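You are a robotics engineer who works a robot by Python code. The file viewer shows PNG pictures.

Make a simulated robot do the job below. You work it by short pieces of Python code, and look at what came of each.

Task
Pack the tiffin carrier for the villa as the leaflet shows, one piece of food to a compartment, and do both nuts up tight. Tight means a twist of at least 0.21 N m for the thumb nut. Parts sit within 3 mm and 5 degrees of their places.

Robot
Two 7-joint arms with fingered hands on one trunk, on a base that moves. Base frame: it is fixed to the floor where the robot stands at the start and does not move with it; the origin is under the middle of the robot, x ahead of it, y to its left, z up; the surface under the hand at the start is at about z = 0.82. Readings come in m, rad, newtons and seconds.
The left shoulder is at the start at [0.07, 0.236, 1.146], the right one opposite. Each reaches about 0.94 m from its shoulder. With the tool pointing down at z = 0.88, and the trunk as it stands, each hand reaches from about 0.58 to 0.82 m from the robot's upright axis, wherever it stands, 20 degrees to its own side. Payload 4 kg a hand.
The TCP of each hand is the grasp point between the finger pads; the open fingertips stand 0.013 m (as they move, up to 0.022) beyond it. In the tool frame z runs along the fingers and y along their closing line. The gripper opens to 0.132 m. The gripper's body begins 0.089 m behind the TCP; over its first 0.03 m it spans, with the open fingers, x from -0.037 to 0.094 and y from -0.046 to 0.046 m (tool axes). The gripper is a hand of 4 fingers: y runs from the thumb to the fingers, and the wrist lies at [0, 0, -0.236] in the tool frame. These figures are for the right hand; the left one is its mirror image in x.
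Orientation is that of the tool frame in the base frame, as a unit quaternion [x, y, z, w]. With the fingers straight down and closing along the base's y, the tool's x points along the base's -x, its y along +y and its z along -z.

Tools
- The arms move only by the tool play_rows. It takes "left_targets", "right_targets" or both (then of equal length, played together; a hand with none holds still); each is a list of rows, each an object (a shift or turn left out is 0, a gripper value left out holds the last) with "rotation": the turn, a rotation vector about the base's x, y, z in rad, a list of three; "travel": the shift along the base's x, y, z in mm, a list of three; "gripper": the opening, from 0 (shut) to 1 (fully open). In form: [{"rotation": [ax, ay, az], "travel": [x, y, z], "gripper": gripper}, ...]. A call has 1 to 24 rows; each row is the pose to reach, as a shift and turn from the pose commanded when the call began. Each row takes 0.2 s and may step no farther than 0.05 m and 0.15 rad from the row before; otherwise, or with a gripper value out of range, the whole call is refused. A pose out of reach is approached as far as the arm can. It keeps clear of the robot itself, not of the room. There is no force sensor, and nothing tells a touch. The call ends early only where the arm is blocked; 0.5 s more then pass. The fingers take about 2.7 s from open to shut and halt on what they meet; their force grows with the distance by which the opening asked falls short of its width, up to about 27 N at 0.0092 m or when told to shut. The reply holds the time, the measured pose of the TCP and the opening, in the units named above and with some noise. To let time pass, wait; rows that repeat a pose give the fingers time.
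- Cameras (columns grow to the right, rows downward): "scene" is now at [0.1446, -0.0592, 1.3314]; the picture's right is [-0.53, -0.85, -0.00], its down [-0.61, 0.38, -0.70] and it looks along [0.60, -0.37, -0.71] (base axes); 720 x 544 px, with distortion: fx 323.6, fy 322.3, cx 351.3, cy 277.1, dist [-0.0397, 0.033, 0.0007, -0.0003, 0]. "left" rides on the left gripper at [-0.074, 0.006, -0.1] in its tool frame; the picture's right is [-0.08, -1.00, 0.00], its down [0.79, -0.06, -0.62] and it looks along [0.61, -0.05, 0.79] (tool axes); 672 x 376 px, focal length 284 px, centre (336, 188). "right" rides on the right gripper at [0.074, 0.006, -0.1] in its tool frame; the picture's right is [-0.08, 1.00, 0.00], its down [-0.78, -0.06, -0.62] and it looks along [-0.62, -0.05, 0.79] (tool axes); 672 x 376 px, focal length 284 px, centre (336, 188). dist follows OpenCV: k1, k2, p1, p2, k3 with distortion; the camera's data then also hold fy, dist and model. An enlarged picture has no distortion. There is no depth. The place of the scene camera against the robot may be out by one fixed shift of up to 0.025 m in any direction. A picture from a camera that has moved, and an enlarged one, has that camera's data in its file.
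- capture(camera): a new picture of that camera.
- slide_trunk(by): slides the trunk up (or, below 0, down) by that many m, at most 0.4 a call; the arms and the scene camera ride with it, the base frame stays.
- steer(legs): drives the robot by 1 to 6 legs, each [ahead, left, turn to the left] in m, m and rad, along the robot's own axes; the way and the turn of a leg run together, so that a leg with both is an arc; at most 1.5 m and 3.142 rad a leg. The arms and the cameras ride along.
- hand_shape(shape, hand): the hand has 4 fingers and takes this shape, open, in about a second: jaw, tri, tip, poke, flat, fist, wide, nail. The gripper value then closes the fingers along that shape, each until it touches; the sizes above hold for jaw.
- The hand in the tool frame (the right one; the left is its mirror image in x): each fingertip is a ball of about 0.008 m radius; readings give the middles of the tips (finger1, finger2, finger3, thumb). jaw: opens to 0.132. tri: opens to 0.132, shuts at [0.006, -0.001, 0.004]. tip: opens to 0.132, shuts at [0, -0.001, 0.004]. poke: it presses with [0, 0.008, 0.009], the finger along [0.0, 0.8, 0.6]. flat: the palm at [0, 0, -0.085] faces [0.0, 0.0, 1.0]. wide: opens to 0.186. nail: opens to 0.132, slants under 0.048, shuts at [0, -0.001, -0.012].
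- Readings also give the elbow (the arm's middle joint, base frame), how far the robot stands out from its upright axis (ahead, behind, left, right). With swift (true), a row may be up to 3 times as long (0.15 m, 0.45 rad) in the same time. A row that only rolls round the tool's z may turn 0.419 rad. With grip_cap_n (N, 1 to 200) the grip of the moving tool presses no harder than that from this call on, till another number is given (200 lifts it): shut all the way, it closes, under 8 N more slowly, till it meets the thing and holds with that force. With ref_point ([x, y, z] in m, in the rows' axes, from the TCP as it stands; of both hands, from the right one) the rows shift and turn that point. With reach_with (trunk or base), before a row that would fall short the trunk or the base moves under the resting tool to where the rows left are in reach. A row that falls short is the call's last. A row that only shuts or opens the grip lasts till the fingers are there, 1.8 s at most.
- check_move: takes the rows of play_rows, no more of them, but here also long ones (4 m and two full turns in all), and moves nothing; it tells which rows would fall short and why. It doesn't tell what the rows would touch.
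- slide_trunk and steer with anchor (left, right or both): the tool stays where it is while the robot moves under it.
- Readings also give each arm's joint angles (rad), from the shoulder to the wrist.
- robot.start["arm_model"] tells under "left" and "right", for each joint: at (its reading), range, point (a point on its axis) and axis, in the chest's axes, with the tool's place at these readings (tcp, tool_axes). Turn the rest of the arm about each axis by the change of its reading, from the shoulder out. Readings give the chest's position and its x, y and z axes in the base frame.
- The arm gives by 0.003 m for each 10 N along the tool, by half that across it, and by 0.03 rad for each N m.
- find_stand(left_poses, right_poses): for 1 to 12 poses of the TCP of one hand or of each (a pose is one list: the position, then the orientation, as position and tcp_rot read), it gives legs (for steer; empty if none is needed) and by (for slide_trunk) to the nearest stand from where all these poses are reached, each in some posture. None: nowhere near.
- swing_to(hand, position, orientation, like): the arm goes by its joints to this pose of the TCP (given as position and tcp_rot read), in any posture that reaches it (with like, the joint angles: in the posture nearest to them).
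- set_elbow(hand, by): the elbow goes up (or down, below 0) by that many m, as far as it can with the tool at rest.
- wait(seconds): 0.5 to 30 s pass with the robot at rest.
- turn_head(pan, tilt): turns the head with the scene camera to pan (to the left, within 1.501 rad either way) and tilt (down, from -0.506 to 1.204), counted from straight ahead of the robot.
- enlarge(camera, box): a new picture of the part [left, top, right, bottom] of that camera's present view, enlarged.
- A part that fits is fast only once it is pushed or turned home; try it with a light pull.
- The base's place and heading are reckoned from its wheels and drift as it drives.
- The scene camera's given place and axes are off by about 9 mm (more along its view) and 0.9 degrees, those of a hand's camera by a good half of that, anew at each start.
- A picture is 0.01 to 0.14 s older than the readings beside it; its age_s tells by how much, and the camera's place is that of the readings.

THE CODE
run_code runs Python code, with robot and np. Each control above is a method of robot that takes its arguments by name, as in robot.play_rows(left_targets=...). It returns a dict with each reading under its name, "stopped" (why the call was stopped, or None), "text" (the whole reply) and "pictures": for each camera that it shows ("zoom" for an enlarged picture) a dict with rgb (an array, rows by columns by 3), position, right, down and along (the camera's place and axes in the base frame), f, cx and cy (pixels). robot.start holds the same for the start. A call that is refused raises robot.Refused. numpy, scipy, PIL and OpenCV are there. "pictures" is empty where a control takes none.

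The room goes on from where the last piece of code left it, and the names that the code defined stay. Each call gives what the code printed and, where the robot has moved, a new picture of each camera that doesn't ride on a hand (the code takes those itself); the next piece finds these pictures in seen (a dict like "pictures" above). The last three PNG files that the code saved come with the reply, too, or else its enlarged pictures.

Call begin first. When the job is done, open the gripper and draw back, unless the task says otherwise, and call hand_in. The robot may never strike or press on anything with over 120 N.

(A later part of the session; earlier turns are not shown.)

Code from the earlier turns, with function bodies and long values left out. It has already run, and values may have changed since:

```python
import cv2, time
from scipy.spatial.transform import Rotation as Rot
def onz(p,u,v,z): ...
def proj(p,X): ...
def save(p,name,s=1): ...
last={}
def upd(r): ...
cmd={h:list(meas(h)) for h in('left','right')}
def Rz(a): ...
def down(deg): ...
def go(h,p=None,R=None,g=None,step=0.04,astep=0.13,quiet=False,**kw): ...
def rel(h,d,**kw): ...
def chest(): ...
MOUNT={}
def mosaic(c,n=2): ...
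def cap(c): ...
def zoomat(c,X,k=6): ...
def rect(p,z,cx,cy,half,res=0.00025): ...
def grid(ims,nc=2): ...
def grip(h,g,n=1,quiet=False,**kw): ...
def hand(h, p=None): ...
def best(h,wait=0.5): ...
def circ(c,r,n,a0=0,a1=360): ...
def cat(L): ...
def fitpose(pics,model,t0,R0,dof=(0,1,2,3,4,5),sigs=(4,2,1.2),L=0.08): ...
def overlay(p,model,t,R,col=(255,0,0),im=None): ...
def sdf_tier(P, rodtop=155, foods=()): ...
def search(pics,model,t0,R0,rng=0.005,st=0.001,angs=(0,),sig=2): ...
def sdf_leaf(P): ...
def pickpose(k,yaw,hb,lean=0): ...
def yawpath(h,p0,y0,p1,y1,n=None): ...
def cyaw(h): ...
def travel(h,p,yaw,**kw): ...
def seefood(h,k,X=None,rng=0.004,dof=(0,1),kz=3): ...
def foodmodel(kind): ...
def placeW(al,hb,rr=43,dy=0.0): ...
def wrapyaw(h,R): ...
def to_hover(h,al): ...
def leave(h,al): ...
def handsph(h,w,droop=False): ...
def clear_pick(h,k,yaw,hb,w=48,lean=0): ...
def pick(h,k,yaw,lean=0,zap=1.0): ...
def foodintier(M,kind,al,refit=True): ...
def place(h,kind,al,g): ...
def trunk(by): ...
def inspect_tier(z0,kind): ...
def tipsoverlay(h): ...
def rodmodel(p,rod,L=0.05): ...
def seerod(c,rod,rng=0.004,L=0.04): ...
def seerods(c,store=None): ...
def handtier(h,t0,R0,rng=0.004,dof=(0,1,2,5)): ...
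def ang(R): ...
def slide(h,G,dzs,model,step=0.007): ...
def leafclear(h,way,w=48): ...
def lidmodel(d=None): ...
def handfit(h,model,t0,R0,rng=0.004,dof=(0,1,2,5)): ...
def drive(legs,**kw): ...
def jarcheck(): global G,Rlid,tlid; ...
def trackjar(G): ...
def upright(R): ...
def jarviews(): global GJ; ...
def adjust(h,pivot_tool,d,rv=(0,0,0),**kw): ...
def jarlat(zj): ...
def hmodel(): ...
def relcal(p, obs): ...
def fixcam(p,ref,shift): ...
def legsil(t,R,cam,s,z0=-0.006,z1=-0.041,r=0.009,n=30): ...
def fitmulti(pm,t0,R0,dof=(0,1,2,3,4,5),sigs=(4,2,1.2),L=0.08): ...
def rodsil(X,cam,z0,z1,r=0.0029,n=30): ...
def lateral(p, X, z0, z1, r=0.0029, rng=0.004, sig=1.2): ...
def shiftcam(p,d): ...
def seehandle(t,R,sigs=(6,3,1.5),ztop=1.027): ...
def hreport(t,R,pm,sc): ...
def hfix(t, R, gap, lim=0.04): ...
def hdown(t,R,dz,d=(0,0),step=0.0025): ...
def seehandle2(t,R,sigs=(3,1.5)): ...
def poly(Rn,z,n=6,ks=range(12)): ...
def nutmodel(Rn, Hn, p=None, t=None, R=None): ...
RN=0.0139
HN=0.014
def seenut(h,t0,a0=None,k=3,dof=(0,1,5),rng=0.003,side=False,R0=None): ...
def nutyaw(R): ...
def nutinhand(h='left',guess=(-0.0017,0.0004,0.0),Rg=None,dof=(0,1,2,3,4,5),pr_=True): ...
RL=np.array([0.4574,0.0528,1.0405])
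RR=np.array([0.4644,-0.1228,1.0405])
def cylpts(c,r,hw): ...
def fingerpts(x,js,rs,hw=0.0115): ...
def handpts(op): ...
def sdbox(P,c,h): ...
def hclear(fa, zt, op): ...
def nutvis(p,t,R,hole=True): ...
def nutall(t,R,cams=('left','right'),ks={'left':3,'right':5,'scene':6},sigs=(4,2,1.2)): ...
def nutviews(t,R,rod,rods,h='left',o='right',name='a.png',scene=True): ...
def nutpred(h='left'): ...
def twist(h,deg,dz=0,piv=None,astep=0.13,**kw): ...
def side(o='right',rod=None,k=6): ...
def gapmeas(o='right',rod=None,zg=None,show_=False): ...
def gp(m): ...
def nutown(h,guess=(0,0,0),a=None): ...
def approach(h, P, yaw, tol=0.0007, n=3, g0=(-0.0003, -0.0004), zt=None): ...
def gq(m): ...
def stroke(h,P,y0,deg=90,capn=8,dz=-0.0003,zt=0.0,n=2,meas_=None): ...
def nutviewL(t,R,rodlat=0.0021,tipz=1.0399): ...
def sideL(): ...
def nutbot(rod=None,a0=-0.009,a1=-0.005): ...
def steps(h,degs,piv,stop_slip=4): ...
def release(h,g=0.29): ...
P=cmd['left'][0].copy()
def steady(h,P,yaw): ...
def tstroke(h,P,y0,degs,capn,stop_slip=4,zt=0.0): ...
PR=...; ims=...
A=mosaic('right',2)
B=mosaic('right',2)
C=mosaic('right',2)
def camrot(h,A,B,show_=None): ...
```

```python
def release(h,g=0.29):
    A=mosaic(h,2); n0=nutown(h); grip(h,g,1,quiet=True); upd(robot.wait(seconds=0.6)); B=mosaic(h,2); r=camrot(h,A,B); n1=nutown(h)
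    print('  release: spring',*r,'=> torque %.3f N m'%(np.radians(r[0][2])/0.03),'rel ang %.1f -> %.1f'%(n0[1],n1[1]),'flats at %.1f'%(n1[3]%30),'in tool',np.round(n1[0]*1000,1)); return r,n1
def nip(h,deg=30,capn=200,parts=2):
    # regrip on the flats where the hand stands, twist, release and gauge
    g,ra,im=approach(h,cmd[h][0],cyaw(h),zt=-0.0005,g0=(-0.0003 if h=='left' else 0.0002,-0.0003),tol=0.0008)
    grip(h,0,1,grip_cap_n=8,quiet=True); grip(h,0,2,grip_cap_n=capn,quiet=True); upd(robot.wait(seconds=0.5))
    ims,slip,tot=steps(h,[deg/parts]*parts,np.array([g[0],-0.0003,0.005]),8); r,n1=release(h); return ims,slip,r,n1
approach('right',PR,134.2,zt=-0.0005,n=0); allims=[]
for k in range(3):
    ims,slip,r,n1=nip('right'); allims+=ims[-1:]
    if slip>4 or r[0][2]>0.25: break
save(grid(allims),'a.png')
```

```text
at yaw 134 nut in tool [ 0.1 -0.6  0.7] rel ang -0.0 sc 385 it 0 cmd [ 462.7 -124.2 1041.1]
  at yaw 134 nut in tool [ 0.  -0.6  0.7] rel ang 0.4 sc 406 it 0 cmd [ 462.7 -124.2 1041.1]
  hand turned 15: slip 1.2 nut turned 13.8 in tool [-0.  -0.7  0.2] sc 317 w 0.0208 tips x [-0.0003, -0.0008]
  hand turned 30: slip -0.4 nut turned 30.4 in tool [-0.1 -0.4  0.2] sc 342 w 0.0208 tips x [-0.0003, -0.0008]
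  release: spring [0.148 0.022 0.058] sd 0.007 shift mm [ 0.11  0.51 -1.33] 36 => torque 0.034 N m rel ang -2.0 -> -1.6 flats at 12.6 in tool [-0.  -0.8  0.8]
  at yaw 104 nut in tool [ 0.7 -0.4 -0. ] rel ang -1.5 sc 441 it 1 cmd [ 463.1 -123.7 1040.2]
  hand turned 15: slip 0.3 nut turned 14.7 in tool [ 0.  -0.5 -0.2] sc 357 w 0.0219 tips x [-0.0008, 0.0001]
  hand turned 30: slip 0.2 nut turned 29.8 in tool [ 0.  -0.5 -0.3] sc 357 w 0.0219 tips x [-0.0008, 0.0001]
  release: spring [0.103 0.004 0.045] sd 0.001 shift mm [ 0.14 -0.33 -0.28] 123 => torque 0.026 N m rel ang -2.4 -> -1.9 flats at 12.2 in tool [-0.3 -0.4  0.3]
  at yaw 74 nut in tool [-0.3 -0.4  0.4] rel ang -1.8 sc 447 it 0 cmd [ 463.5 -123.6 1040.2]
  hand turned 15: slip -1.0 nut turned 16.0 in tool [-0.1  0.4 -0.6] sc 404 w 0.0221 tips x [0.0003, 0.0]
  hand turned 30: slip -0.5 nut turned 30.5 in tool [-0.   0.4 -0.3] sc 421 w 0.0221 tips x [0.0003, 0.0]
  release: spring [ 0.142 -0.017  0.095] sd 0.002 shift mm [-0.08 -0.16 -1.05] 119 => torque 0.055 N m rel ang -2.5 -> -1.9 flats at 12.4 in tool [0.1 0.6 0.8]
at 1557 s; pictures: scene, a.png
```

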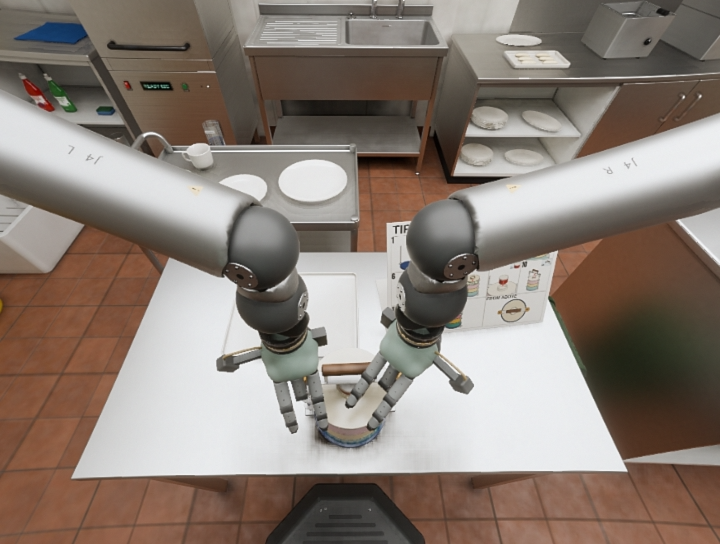

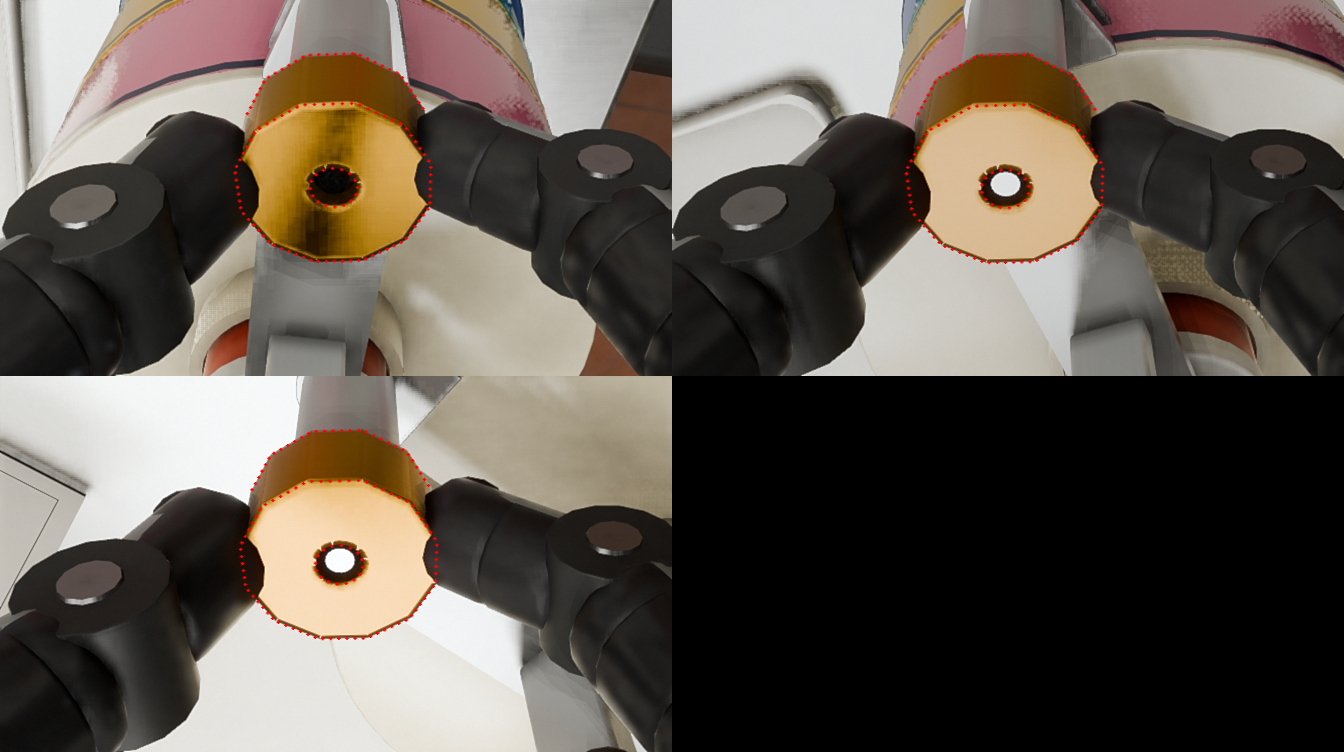

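```python
PR=cmd['right'][0].copy()
def swap(hs,ht,flat_s,flat_t):
    # hs steadies near yaw 92, ht starts near yaw 135
    ys=flat_s%30+(90 if flat_s%30<17 else 60); yt=flat_t%30+(120 if flat_t%30<19 else 90)
    approach(hs,cmd[hs][0],ys,zt=0.0,g0=(-0.0003 if hs=='left' else 0.0002,-0.0003)); grip(hs,0,1,grip_cap_n=8,quiet=True); upd(robot.wait(seconds=0.5))
    grip(ht,0.29,1,quiet=True); approach(ht,cmd[ht][0],yt,n=0); return yt
FL={'left':14.8,'right':12.4}
def round_(h,n=3,lim=0.3,deg=30):
    ims_=[]
    for k in range(n):
        if cyaw(h)-deg<41.5: break
        ims,slip,r,n1=nip(h,deg); ims_+=ims[-1:]; FL[h]=n1[3]%30
        if slip>4 or r[0][2]>lim: break
    save(grid(ims_),'a.png'); return slip,r
swap('right','left',FL['right'],FL['left'])
slip,r=round_('left')
```

```text
at yaw 102 nut in tool [ 0.4 -0.2  0.4] rel ang 0.0 sc 420 it 0 cmd [ 463.4 -123.3 1040.2]
  at yaw 135 nut in tool [-0.5 -0.2 -0.5] rel ang 1.2 sc 490 it 0 cmd [ 459.    51.5 1043.5]
  at yaw 135 nut in tool [-0.7 -0.2 -0.6] rel ang 0.4 sc 471 it 0 cmd [ 459.    51.5 1043.5]
  hand turned 15: slip 0.2 nut turned 14.8 in tool [-0.   0.2 -0.4] sc 391 w 0.0213 tips x [-0.0005, 0.0002]
  hand turned 30: slip 0.1 nut turned 29.9 in tool [-0.1  0.1 -0.5] sc 361 w 0.0213 tips x [-0.0005, 0.0002]
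  release: spring [0.063 0.012 0.095] sd 0.003 shift mm [-0.46  0.76 -1.32] 101 => torque 0.055 N m rel ang 0.3 -> -0.0 flats at 14.9 in tool [-0.6 -0.6  0.1]
  at yaw 105 nut in tool [-0.2 -0.4  0.2] rel ang 0.1 sc 433 it 1 cmd [ 459.2   51.2 1042.2]
  hand turned 15: slip 0.6 nut turned 14.4 in tool [-0.7 -0.1 -0.9] sc 374 w 0.0233 tips x [-0.0005, -0.0003]
  hand turned 30: slip 0.9 nut turned 29.1 in tool [ 0.8 -0.1  1.4] sc 361 w 0.0233 tips x [-0.0005, -0.0003]
  release: spring [ 0.043 -0.009  0.2  ] sd 0.003 shift mm [ 0.04 -0.11 -0.28] 120 => torque 0.116 N m rel ang 0.5 -> 1.0 flats at 15.8 in tool [ 0.5 -0.1  1.3]
  at yaw 75 nut in tool [-0.7 -0.4  0.2] rel ang 1.4 sc 425 it 2 cmd [ 459.    49.8 1040.7]
  hand turned 15: slip 1.4 nut turned 13.6 in tool [-0.8  0.2 -0.1] sc 399 w 0.0218 tips x [0.0008, 0.0]
  hand turned 30: slip -1.5 nut turned 31.5 in tool [-0.3  0.7 -0.2] sc 314 w 0.0196 tips x [-0.0003, 0.0002]
  release: spring [ 0.117 -0.001  0.152] sd 0.006 shift mm [ 0.43 -0.19 -0.61] 71 => torque 0.088 N m rel ang -0.8 -> -2.3 flats at 12.5 in tool [-2.1  1.5 -2. ]
at 1596 s; pictures: scene, a.png
```

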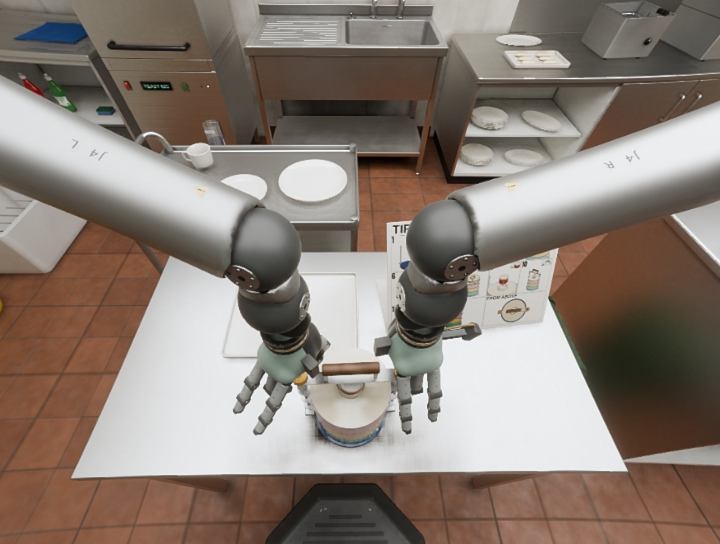

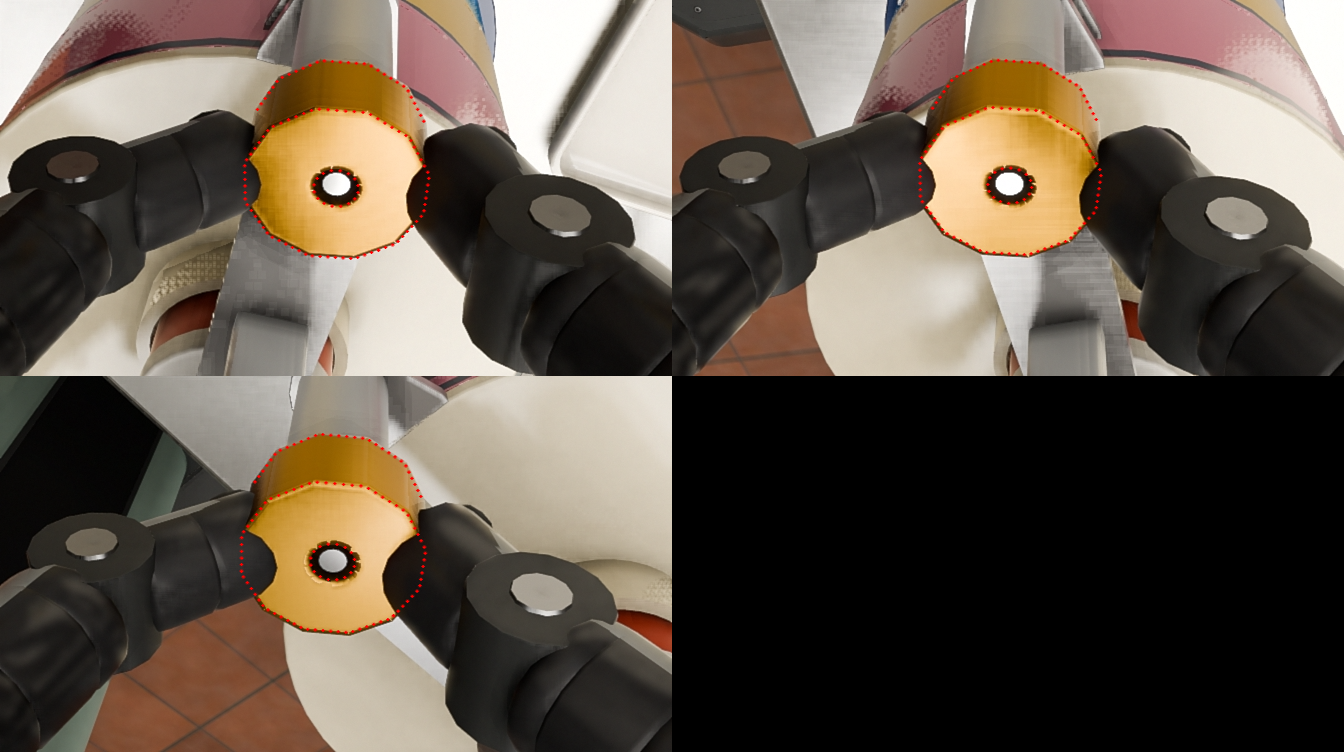

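```python
g,ra,tn,ny,im,sc=nutown('left'); print(g,ra,tn,ny,sc,last['left_fingertips'],best('left',0)[0])
a=zoomat('scene',RL,6); b=zoomat('right',RL,4)
save(grid([im,b]),'a.png'); save(a,'b.png',1.3)
```

```text
[-0.0021  0.0015 -0.002 ] -2.2871810417581813 [0.4582 0.0519 1.0415] -17.464036567563348 413.5747869279602 [[-0.0227, 0.1027, -0.0125], [-0.0002, 0.0271, 0.005], [0.0227, 0.0982, -0.0083], [0.0008, -0.0296, 0.004]] [0.4576 0.0494 1.0394]
at 1596 s; pictures: a.png, b.png
```

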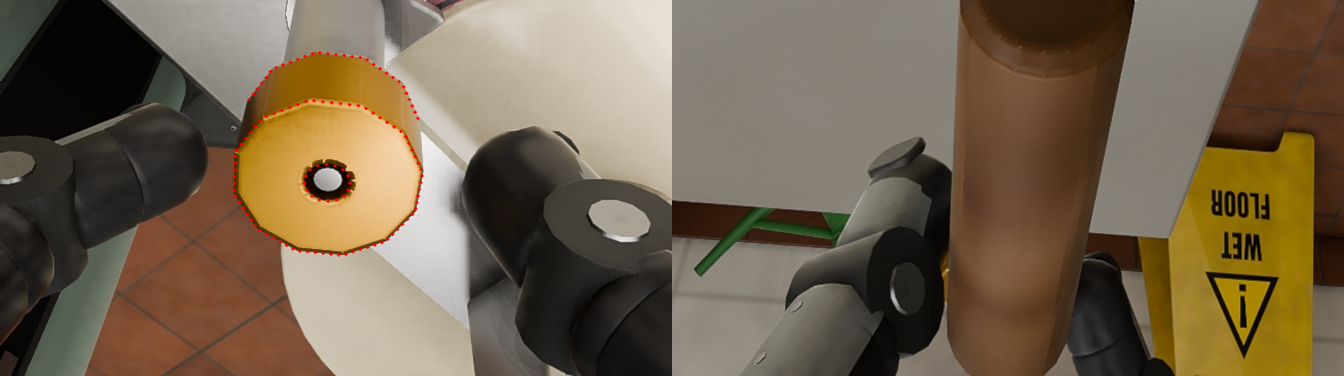

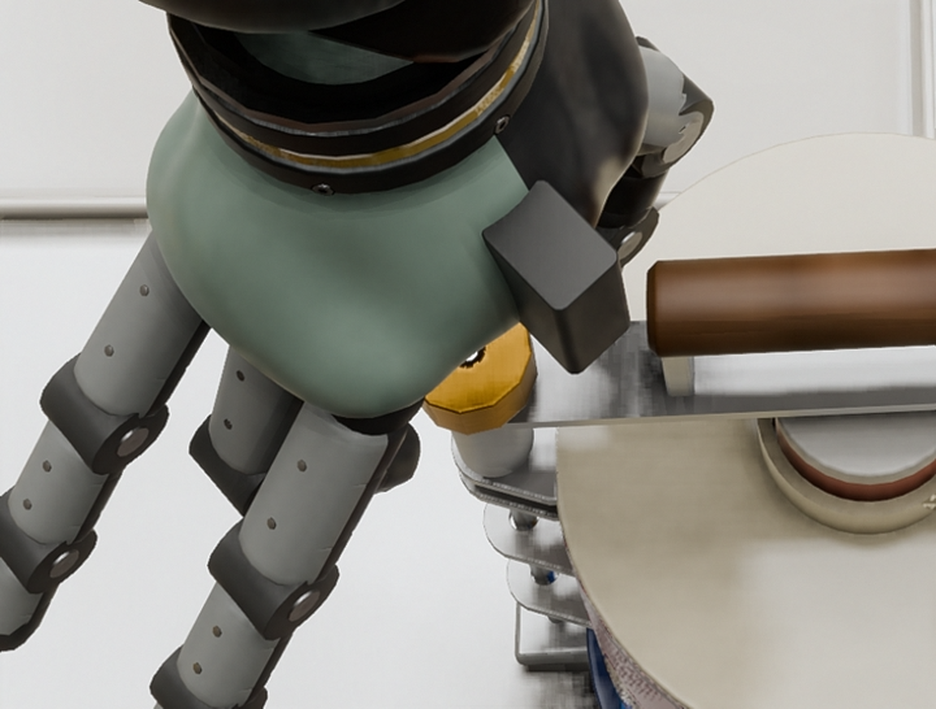

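```python
ZC={'left':1.0412,'right':1.0390}; FL['left']=13.5
def G0(h): return (-0.0005 if h=='left' else 0.0003,-0.0003)
def atz(h): p=cmd[h][0].copy(); p[2]=ZC[h]; return p
def turn(h,deg=60,part=15,slipmax=6,capn=200):
    o='right' if h=='left' else 'left'
    if last[o+'_grip_width']>0.03:
        ys=FL[o]+(90 if FL[o]<17 else 60); approach(o,atz(o),ys,g0=G0(o),tol=0.0008); grip(o,0,1,grip_cap_n=8,quiet=True); upd(robot.wait(seconds=0.5))
    if last[h+'_grip_width']<0.03: grip(h,0.29,1,quiet=True)
    yt=FL[h]+(120 if FL[h]<15 else 90)
    g,ra,im=approach(h,atz(h),yt,g0=G0(h),tol=0.0008)
    grip(h,0,1,grip_cap_n=8,quiet=True); grip(h,0,2,grip_cap_n=capn,quiet=True); upd(robot.wait(seconds=0.5))
    deg=min(deg,yt-52); n=int(np.ceil(deg/part))
    ims,slip,tot=steps(h,[deg/n]*n,np.array([g[0],-0.0003,0.005]),slipmax); r,n1=release(h); FL[h]=n1[3]%30
    return ims,slip,r
rel('left',[0,0,0.001],quiet=True)
ims1,slip,r=turn('right'); ims2,slip,r=turn('left')
save(grid(ims1[-2:]+ims2[-2:]),'a.png')
```

```text
at yaw 104 nut in tool [-0.7 -0.6 -1.1] rel ang -0.5 sc 426 it 2 cmd [ 459.7   50.5 1041.2]
  at yaw 132 nut in tool [ 0.1 -0.2 -1.4] rel ang 5.5 sc 385 it 0 cmd [ 463.4 -123.3 1039. ]
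  hand turned 15: slip -0.2 nut turned 15.2 in tool [-1.2 -0.5  0.4] sc 342 w 0.0222 tips x [-0.0003, 0.0003]
  hand turned 30: slip 0.4 nut turned 29.6 in tool [-1.1 -0.3  0.1] sc 346 w 0.0222 tips x [0.0003, 0.0003]
  hand turned 45: slip 9.7 nut turned 35.3 in tool [-0.7 -0.2 -0.8] sc 338 w 0.0222 tips x [0.0003, 0.0003]
  release: spring [ 0.162 -0.188 -0.001] sd 0.015 shift mm [ 0.28  0.24 -0.29] 81 => torque -0.001 N m rel ang 4.9 -> 4.7 flats at 2.2 in tool [ 0.3 -0.2 -1. ]
  at yaw 92 nut in tool [ 0.9 -0.4 -1.5] rel ang 0.8 sc 404 it 1 cmd [ 462.8 -123.9 1039. ]
  at yaw 134 nut in tool [-0.7 -0.8 -1. ] rel ang -1.2 sc 433 it 0 cmd [ 459.7   50.5 1041.2]
  hand turned 15: slip 2.4 nut turned 12.6 in tool [ 1.1 -1.  -0.1] sc 349 w 0.0188 tips x [0.0002, 0.0]
  hand turned 30: slip 3.7 nut turned 26.3 in tool [ 1.1 -0.9 -0.4] sc 342 w 0.0188 tips x [0.0002, 0.0]
  hand turned 45: slip 4.4 nut turned 40.6 in tool [ 0.9 -1.  -0.6] sc 354 w 0.0188 tips x [0.0002, 0.0]
  hand turned 60: slip 5.3 nut turned 54.7 in tool [ 1.1 -1.  -0.2] sc 335 w 0.0188 tips x [0.0002, 0.0]
  release: spring [0.042 0.032 0.553] sd 0.007 shift mm [ 1.48  0.33 -0.77] 115 => torque 0.322 N m rel ang 0.9 -> 2.0 flats at 15.6 in tool [-0.6 -1.4  0.3]
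at 1634 s; pictures: scene, a.png
```

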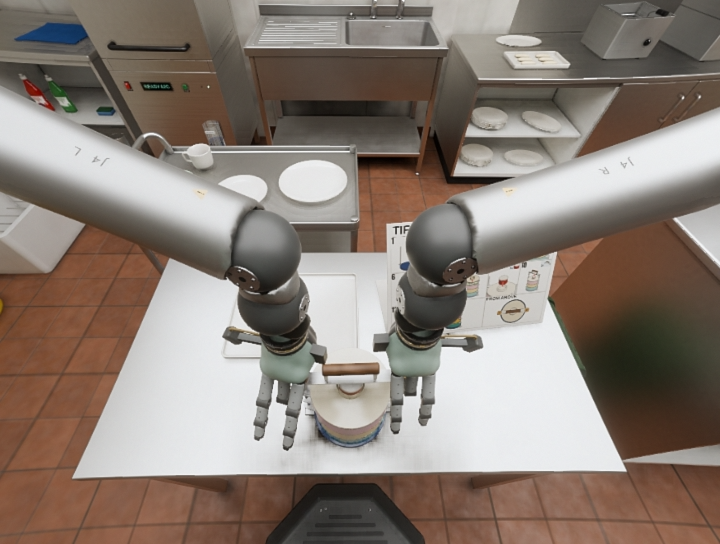

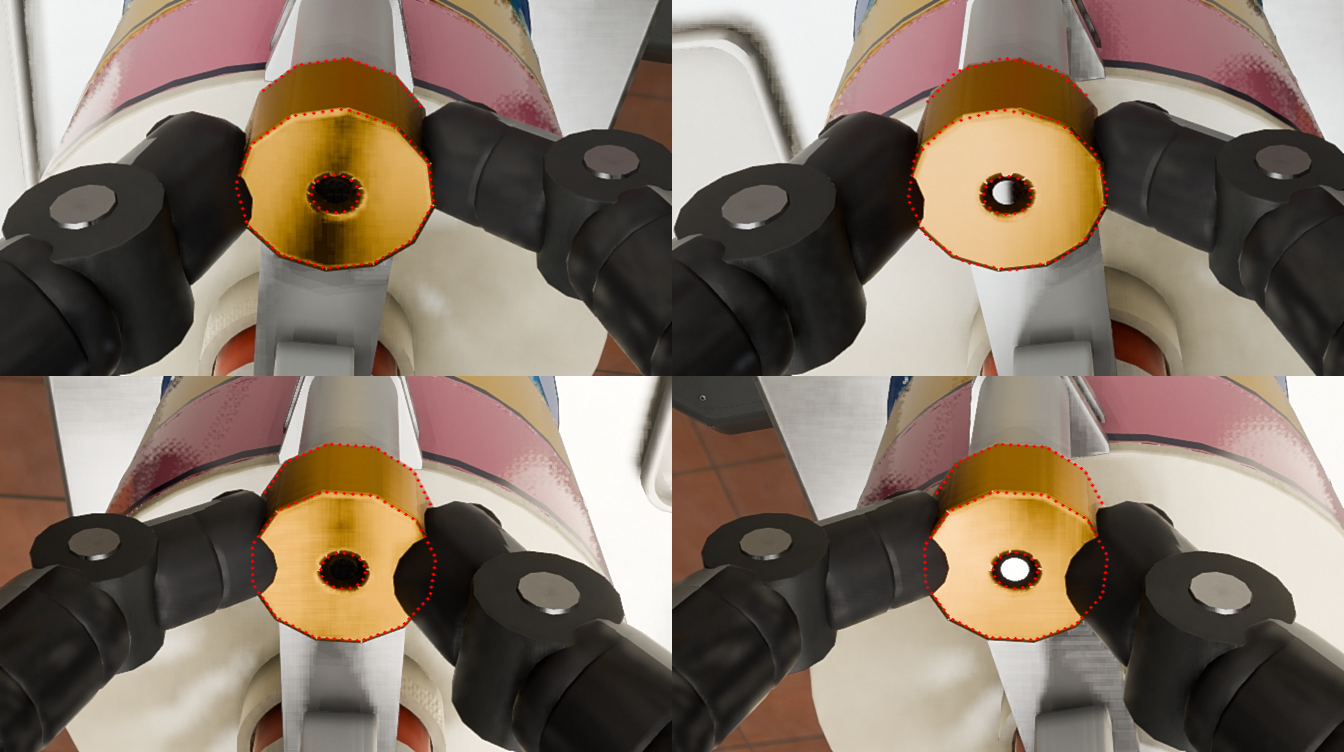

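```python
def nutown(h,guess=(0,0,-0.0005),a=None):
    p=cap(h); th,Rh=hand(h,p); t0=th+Rh.apply(guess); Z=zoomat(h,t0,3); th,Rh=hand(h,Z); x=Rh.apply([-1,0,0]); ya=np.degrees(np.arctan2(x[1],x[0]))
    mc=cat([circ([0,0,0],RN*0.985,60),circ([0,0,0],0.0035,16)]); t,_=search([Z],mc,t0,Rot.identity(),0.003,0.0006,sig=2.5)
    res=[]
    for a0 in(-10,0,10):
        R=Rz(np.radians(ya+a0)); c=R.inv().apply(Z['position']-t); ks=[k for k in range(12) if abs(np.sin(np.radians(30*k)))<0.9]
        kb=[k for k in range(12) if c[0]*np.cos(np.radians(30*k))+c[1]*np.sin(np.radians(30*k))>RN*3.5]
        md=cat(poly(RN,0,10,ks)+poly(RN,-HN,10,kb)); t1,R1,sc=fitpose([Z],md,t,R,dof=(0,1,2,5),sigs=(2,1.0),L=0.014); res.append((sc/len(md[0])*120,t1,R1,md))
    sc,tn,Rn_,md=max(res,key=lambda r:r[0]); g=Rh.inv().apply(tn-th); ra=(nutyaw(Rn_)-ya+15)%30-15
    return g,ra,tn,nutyaw(Rn_),overlay(Z,md,tn,Rn_),sc
for h in('left','right'):
    o=nutown(h); print(h,np.round(o[0]*1000,1),round(o[1],1),round(o[3]%30,1),round(o[5]))
def squeeze(h,n=5,wt=0.0200):
    grip(h,0,1,grip_cap_n=8,quiet=True); ws=[last[h+'_grip_width']]
    for i in range(n):
        grip(h,0,2,grip_cap_n=200,quiet=True); upd(robot.wait(seconds=0.5)); ws.append(last[h+'_grip_width'])
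        if ws[-1]<=wt: break
    print('  squeeze',ws,last[h+'_fingertips'][1],last[h+'_fingertips'][3])
FL['left']=nutown('left')[3]%30
approach('left',atz('left'),FL['left']+(90 if FL['left']<17 else 60),g0=G0('left'),tol=0.0008); grip('left',0,1,grip_cap_n=8,quiet=True)
grip('right',0.29,1,quiet=True); upd(robot.wait(seconds=0.5)); FL['right']=nutown('right')[3]%30; print(FL)
g,ra,im=approach('right',atz('right'),FL['right']+120,g0=G0('right'),tol=0.0008)
squeeze('right'); o=nutown('right'); print(np.round(o[0]*1000,1),o[1]); save(grid([im,o[4]]),'a.png')
```

```text
left [-0.4 -1.4  0.6] 2.1 15.7 441
right [ 0.2 -0.5 -0.7] -2.2 29.7 395
  at yaw 106 nut in tool [-0.7 -1.1 -1.1] rel ang -0.0 sc 468 it 1 cmd [ 460.7   50.9 1041.2]
{'left': np.float64(15.683644272851708), 'right': np.float64(29.97326830778836)}
  at yaw 150 nut in tool [ 0.5 -0.2 -0.9] rel ang -0.6 sc 417 it 0 cmd [ 462.8 -123.9 1039. ]
  squeeze [0.0218, 0.0177] [0.0007, 0.0056, 0.0037] [-0.0009, -0.0244, 0.0032]
[ 0.   4.3 -3.1] 13.874499703400943
at 1647 s; pictures: scene, a.png
```

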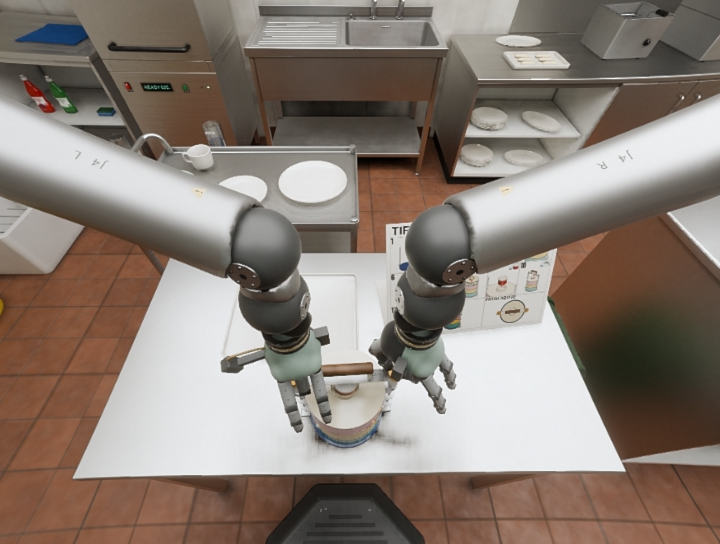

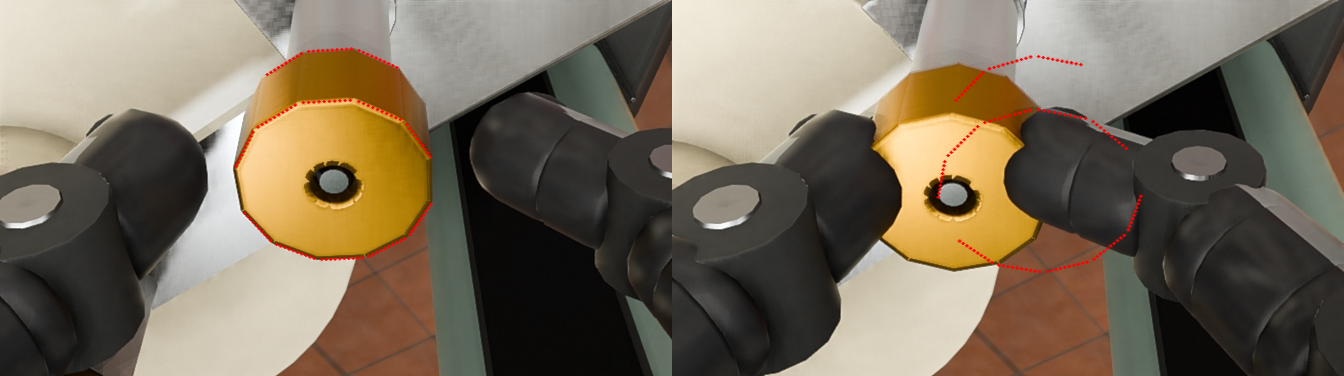

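```python
a=zoomat('scene',[0.46,-0.035,0.97],3.5)
grip('right',0,1,grip_cap_n=8); upd(robot.wait(seconds=0.6)); grip('right',0.27,1); upd(robot.wait(seconds=0.6))
b=zoomat('scene',[0.46,-0.035,0.97],3.5); save(grid([a,b]),'a.png')
o=nutown('right'); print(np.round(o[0]*1000,1),o[1],o[2],o[5]); o2=nutown('left'); print(np.round(o2[0]*1000,1),o2[1],o2[2],o2[5],last['left_fingertips'])
save(grid([cap('left'),cap('right'),o2[4],o[4]]),'b.png')
```

```text
right g 0 w 0.019 [[0.0225, 0.0783, 0.0041], [0.0007, 0.0056, 0.0037], [-0.0234, 0.0783, 0.0041], [0.0, -0.0264, 0.0033]]
right g 0.27 w 0.0441 [[0.0235, 0.1018, -0.012], [-0.0007, 0.025, 0.0059], [-0.0233, 0.1016, -0.0114], [-0.0003, -0.0366, 0.0039]]
[ 5.4 -8.5  6. ] 2.8920959800332184 [ 0.4743 -0.1176  1.0341] 71.80848088407862
[-4.   0.2  1.3] 9.362426767569147 [0.4598 0.054  1.0388] 98.29204469623562 [[-0.0233, 0.0778, 0.0029], [-0.0003, 0.0015, 0.0042], [0.0227, 0.077, 0.0036], [0.0, -0.0088, 0.0016]]
at 1654 s; pictures: scene, a.png, b.png
```

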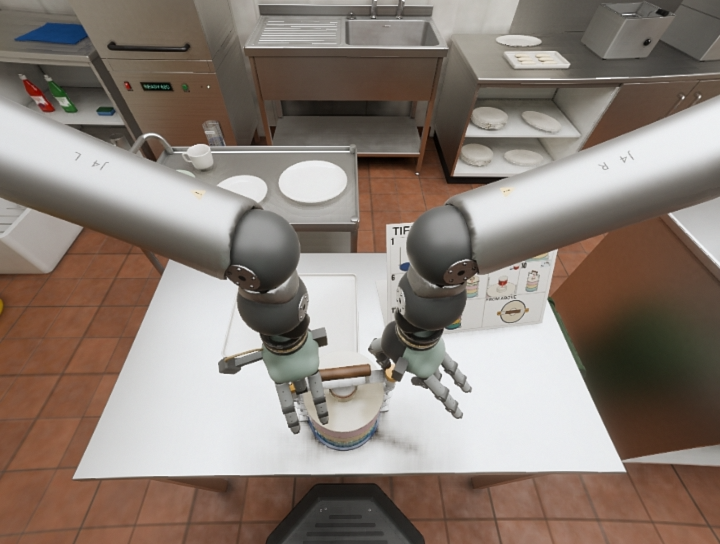

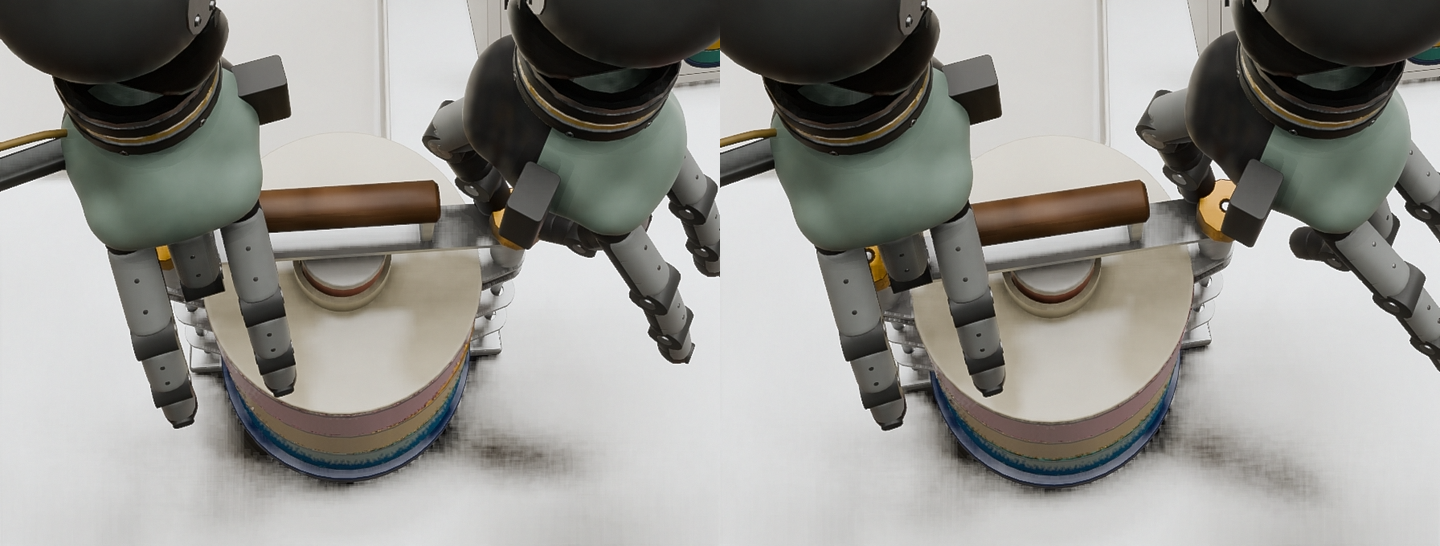

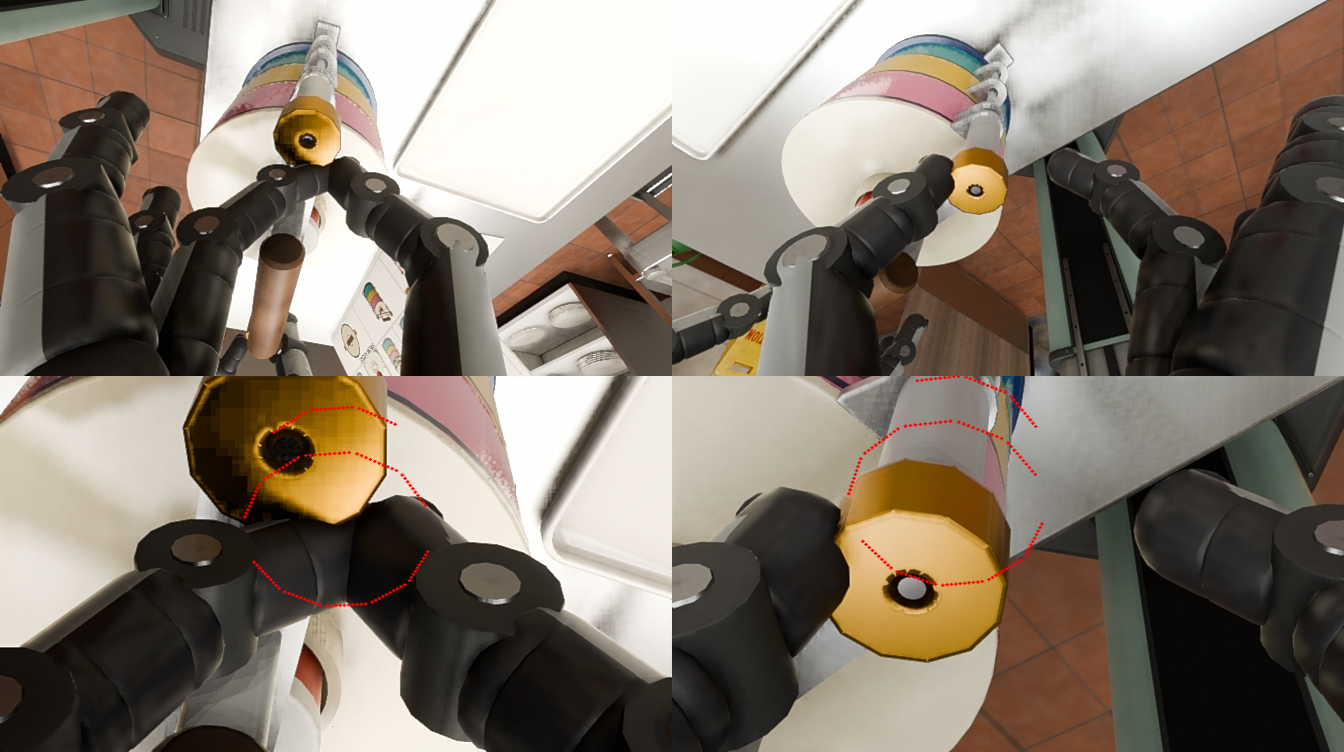

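```python
pl,pr2=cap('left'),cap('right')
for h,p,uv in(('left',pl,(308,141)),('right',pr2,(303,190))):
    t0=onz(p,*uv,1.041); Z,tn,Rn_,sc,md=seenut(h,t0,None,dof=(0,1,2,5),side=True); print(h,t0,tn,sc)
print('foot L',onz(pl,328,22,0.829),'foot R',onz(pr2,1003-672,52,0.829))
S=zoomat('scene',[0.46,-0.02,0.93],3.5)
save(grid([zoomat('left',[0.45,0.07,0.9],3),zoomat('right',[0.47,-0.11,0.9],3)]),'a.png')
save(grid([rect(S,0.9843,0.46,-0.025,0.12,0.0004),rect(S,0.823,0.46,-0.025,0.12,0.0004)]),'b.png')
```

```text
left [0.4487 0.066  1.041 ] [0.4485 0.0657 1.0411] 367.32897533328537
right [ 0.4659 -0.1071  1.041 ] [ 0.4648 -0.1066  1.0406] 360.02018020948447
foot L [0.4459 0.0786 0.829 ] foot R [ 0.4685 -0.1153  0.829 ]
at 1654 s; pictures: a.png, b.png
```

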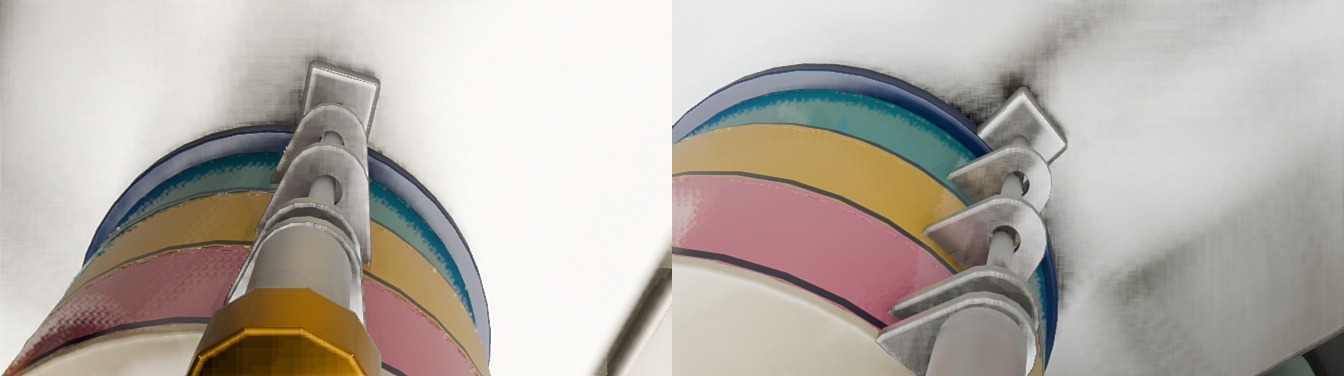

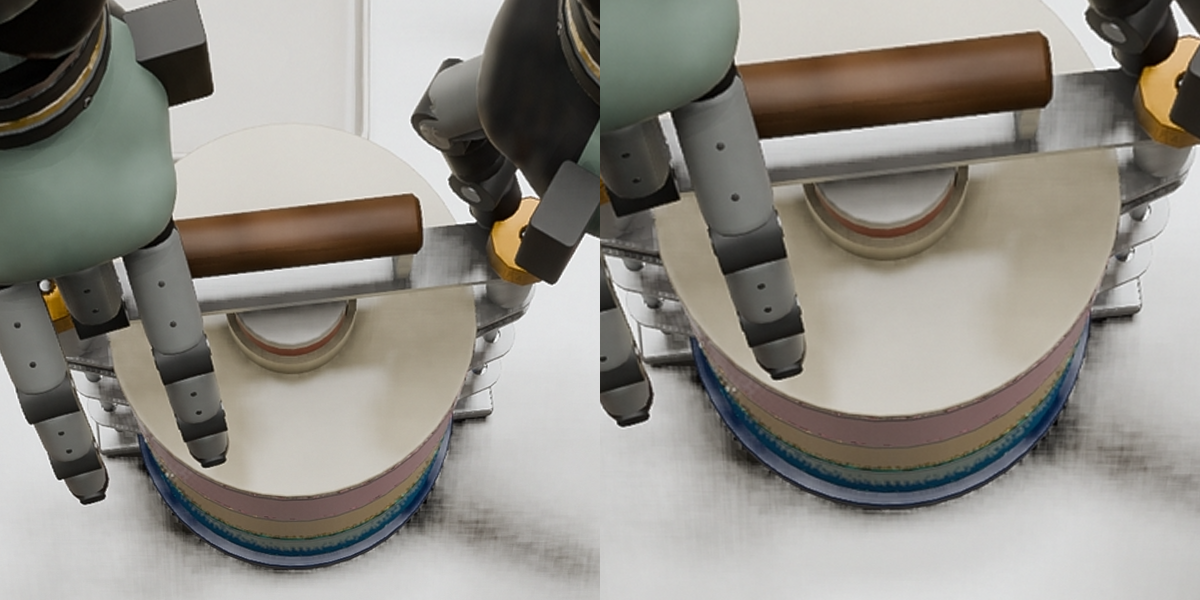

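```python
grip('left',0.31,1)
rel('right',[0.003,0.010,0.0005],step=0.003,quiet=True)
rel('left',[0,0,0.02],step=0.007,quiet=True)
go('right',[0.4648,-0.1085,1.0405],down(140),step=0.004,quiet=True); go('right',[0.4648,-0.1075,1.06],down(110),step=0.007,quiet=True); upd(robot.wait(seconds=0.6))
ims=[]
for h,t0 in(('left',[0.4485,0.0657,1.041]),('right',[0.4648,-0.1066,1.041])):
    Z,tn,Rn_,sc,md=seenut(h,t0,None,dof=(0,1,2,5),side=True,rng=0.005); print(h,tn,nutyaw(Rn_)%30,sc,last[h+'_fingertips']); ims.append(overlay(Z,md,tn,Rn_))
save(grid([cap('left'),cap('right')]+ims),'a.png')
```

```text
left g 0.31 w 0.0416 [[-0.0229, 0.1025, -0.0117], [0.0005, 0.0292, 0.0048], [0.0227, 0.1023, -0.0119], [-0.0003, -0.03, 0.0039]]
left [0.4494 0.0647 1.0414] 19.019822609486912 428.451043426449 [[-0.0237, 0.103, -0.0124], [0.0005, 0.0292, 0.0048], [0.0227, 0.1023, -0.0119], [-0.0003, -0.03, 0.0039]]
right [ 0.4616 -0.1091  1.0403] 9.015280674112667 386.6991740917165 [[0.0235, 0.1018, -0.012], [-0.0005, 0.026, 0.0048], [-0.0233, 0.1016, -0.0114], [0.0002, -0.0268, 0.0033]]
at 1660 s; pictures: scene, a.png
```

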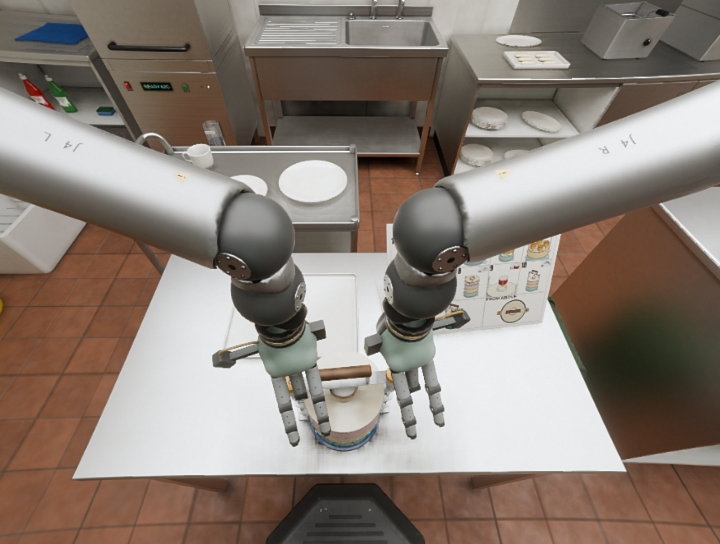

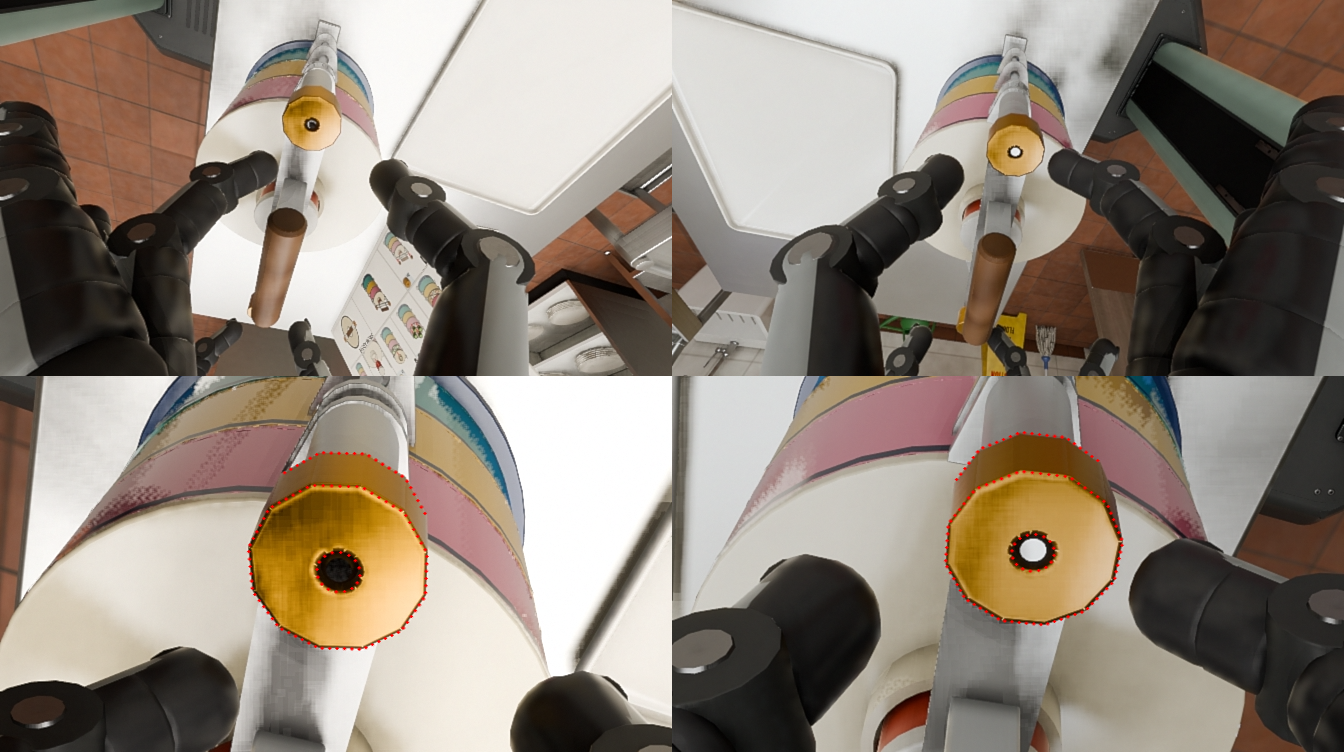

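```python
RL=np.array([0.4485,0.0650,1.0405]); RR=np.array([0.4630,-0.1095,1.0405]); CAx=95
def pickyaw(flat,lo): return lo+(flat-lo)%30      # flat-aligned yaw in [lo,lo+30)
go('left',[0.4502,0.0640,1.061],down(109),step=0.01,quiet=True); go('left',[0.4502,0.0640,1.047],down(109),step=0.006,quiet=True)
approach('left',[0.4502,0.0640,1.0415],109,g0=G0('left'),tol=0.0007); grip('left',0,1,grip_cap_n=8,quiet=True); grip('left',0,1,grip_cap_n=10)
go('right',[0.4612,-0.1095,1.047],down(120),g=0.29,step=0.006,quiet=True)
g,ra,im=approach('right',[0.4612,-0.1095,1.0395],pickyaw(9.0,104),g0=G0('right'),tol=0.0007)
def squeeze(h,caps=(8,14,20)):
    for c in caps:
        grip(h,0,1,grip_cap_n=c,quiet=True); upd(robot.wait(seconds=0.5)); f=last[h+'_fingertips']; mid=(f[1][1]+f[3][1])/2
        print('  cap',c,'w',last[h+'_grip_width'],'mid %.1f'%(mid*1000),f[1],f[3])
        if abs(mid+0.0008)>0.0022: grip(h,0,1,grip_cap_n=5,quiet=True); raise RuntimeError('pinch drifts')
squeeze('right'); o=nutown('right'); print(np.round(o[0]*1000,1),o[1],o[5]); o2=nutown('left'); print(np.round(o2[0]*1000,1),o2[1],o2[5]); save(grid([im,o[4],o2[4]]),'a.png')
```

```text
at yaw 109 nut in tool [-1.   0.2 -1.4] rel ang -0.2 sc 490 it 2 cmd [ 449.9   64.2 1041.5]
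left g 0 w 0.022 [[-0.0233, 0.0852, 0.0008], [-0.0005, 0.019, 0.0046], [0.0227, 0.0803, 0.0035], [0.0002, -0.0206, 0.0031]]
  at yaw 129 nut in tool [ 0.5  0.  -1. ] rel ang 0.6 sc 409 it 0 cmd [ 461.2 -109.5 1039.5]
  cap 8 w 0.0232 mid 0.0 [0.0002, 0.0201, 0.0051] [0.0007, -0.02, 0.0031]
  cap 14 w 0.0226 mid -1.0 [0.0007, 0.018, 0.0032] [0.0007, -0.02, 0.0031]
  cap 20 w 0.0225 mid -0.5 [0.0007, 0.018, 0.0032] [0.0002, -0.0189, 0.0032]
[-0.9  0.3  1. ] 0.9348291253834873 429.99102023403736
[-0.8  0.4 -1.7] -0.2206415057056148 446.05658764786995
at 1674 s; pictures: scene, a.png
```

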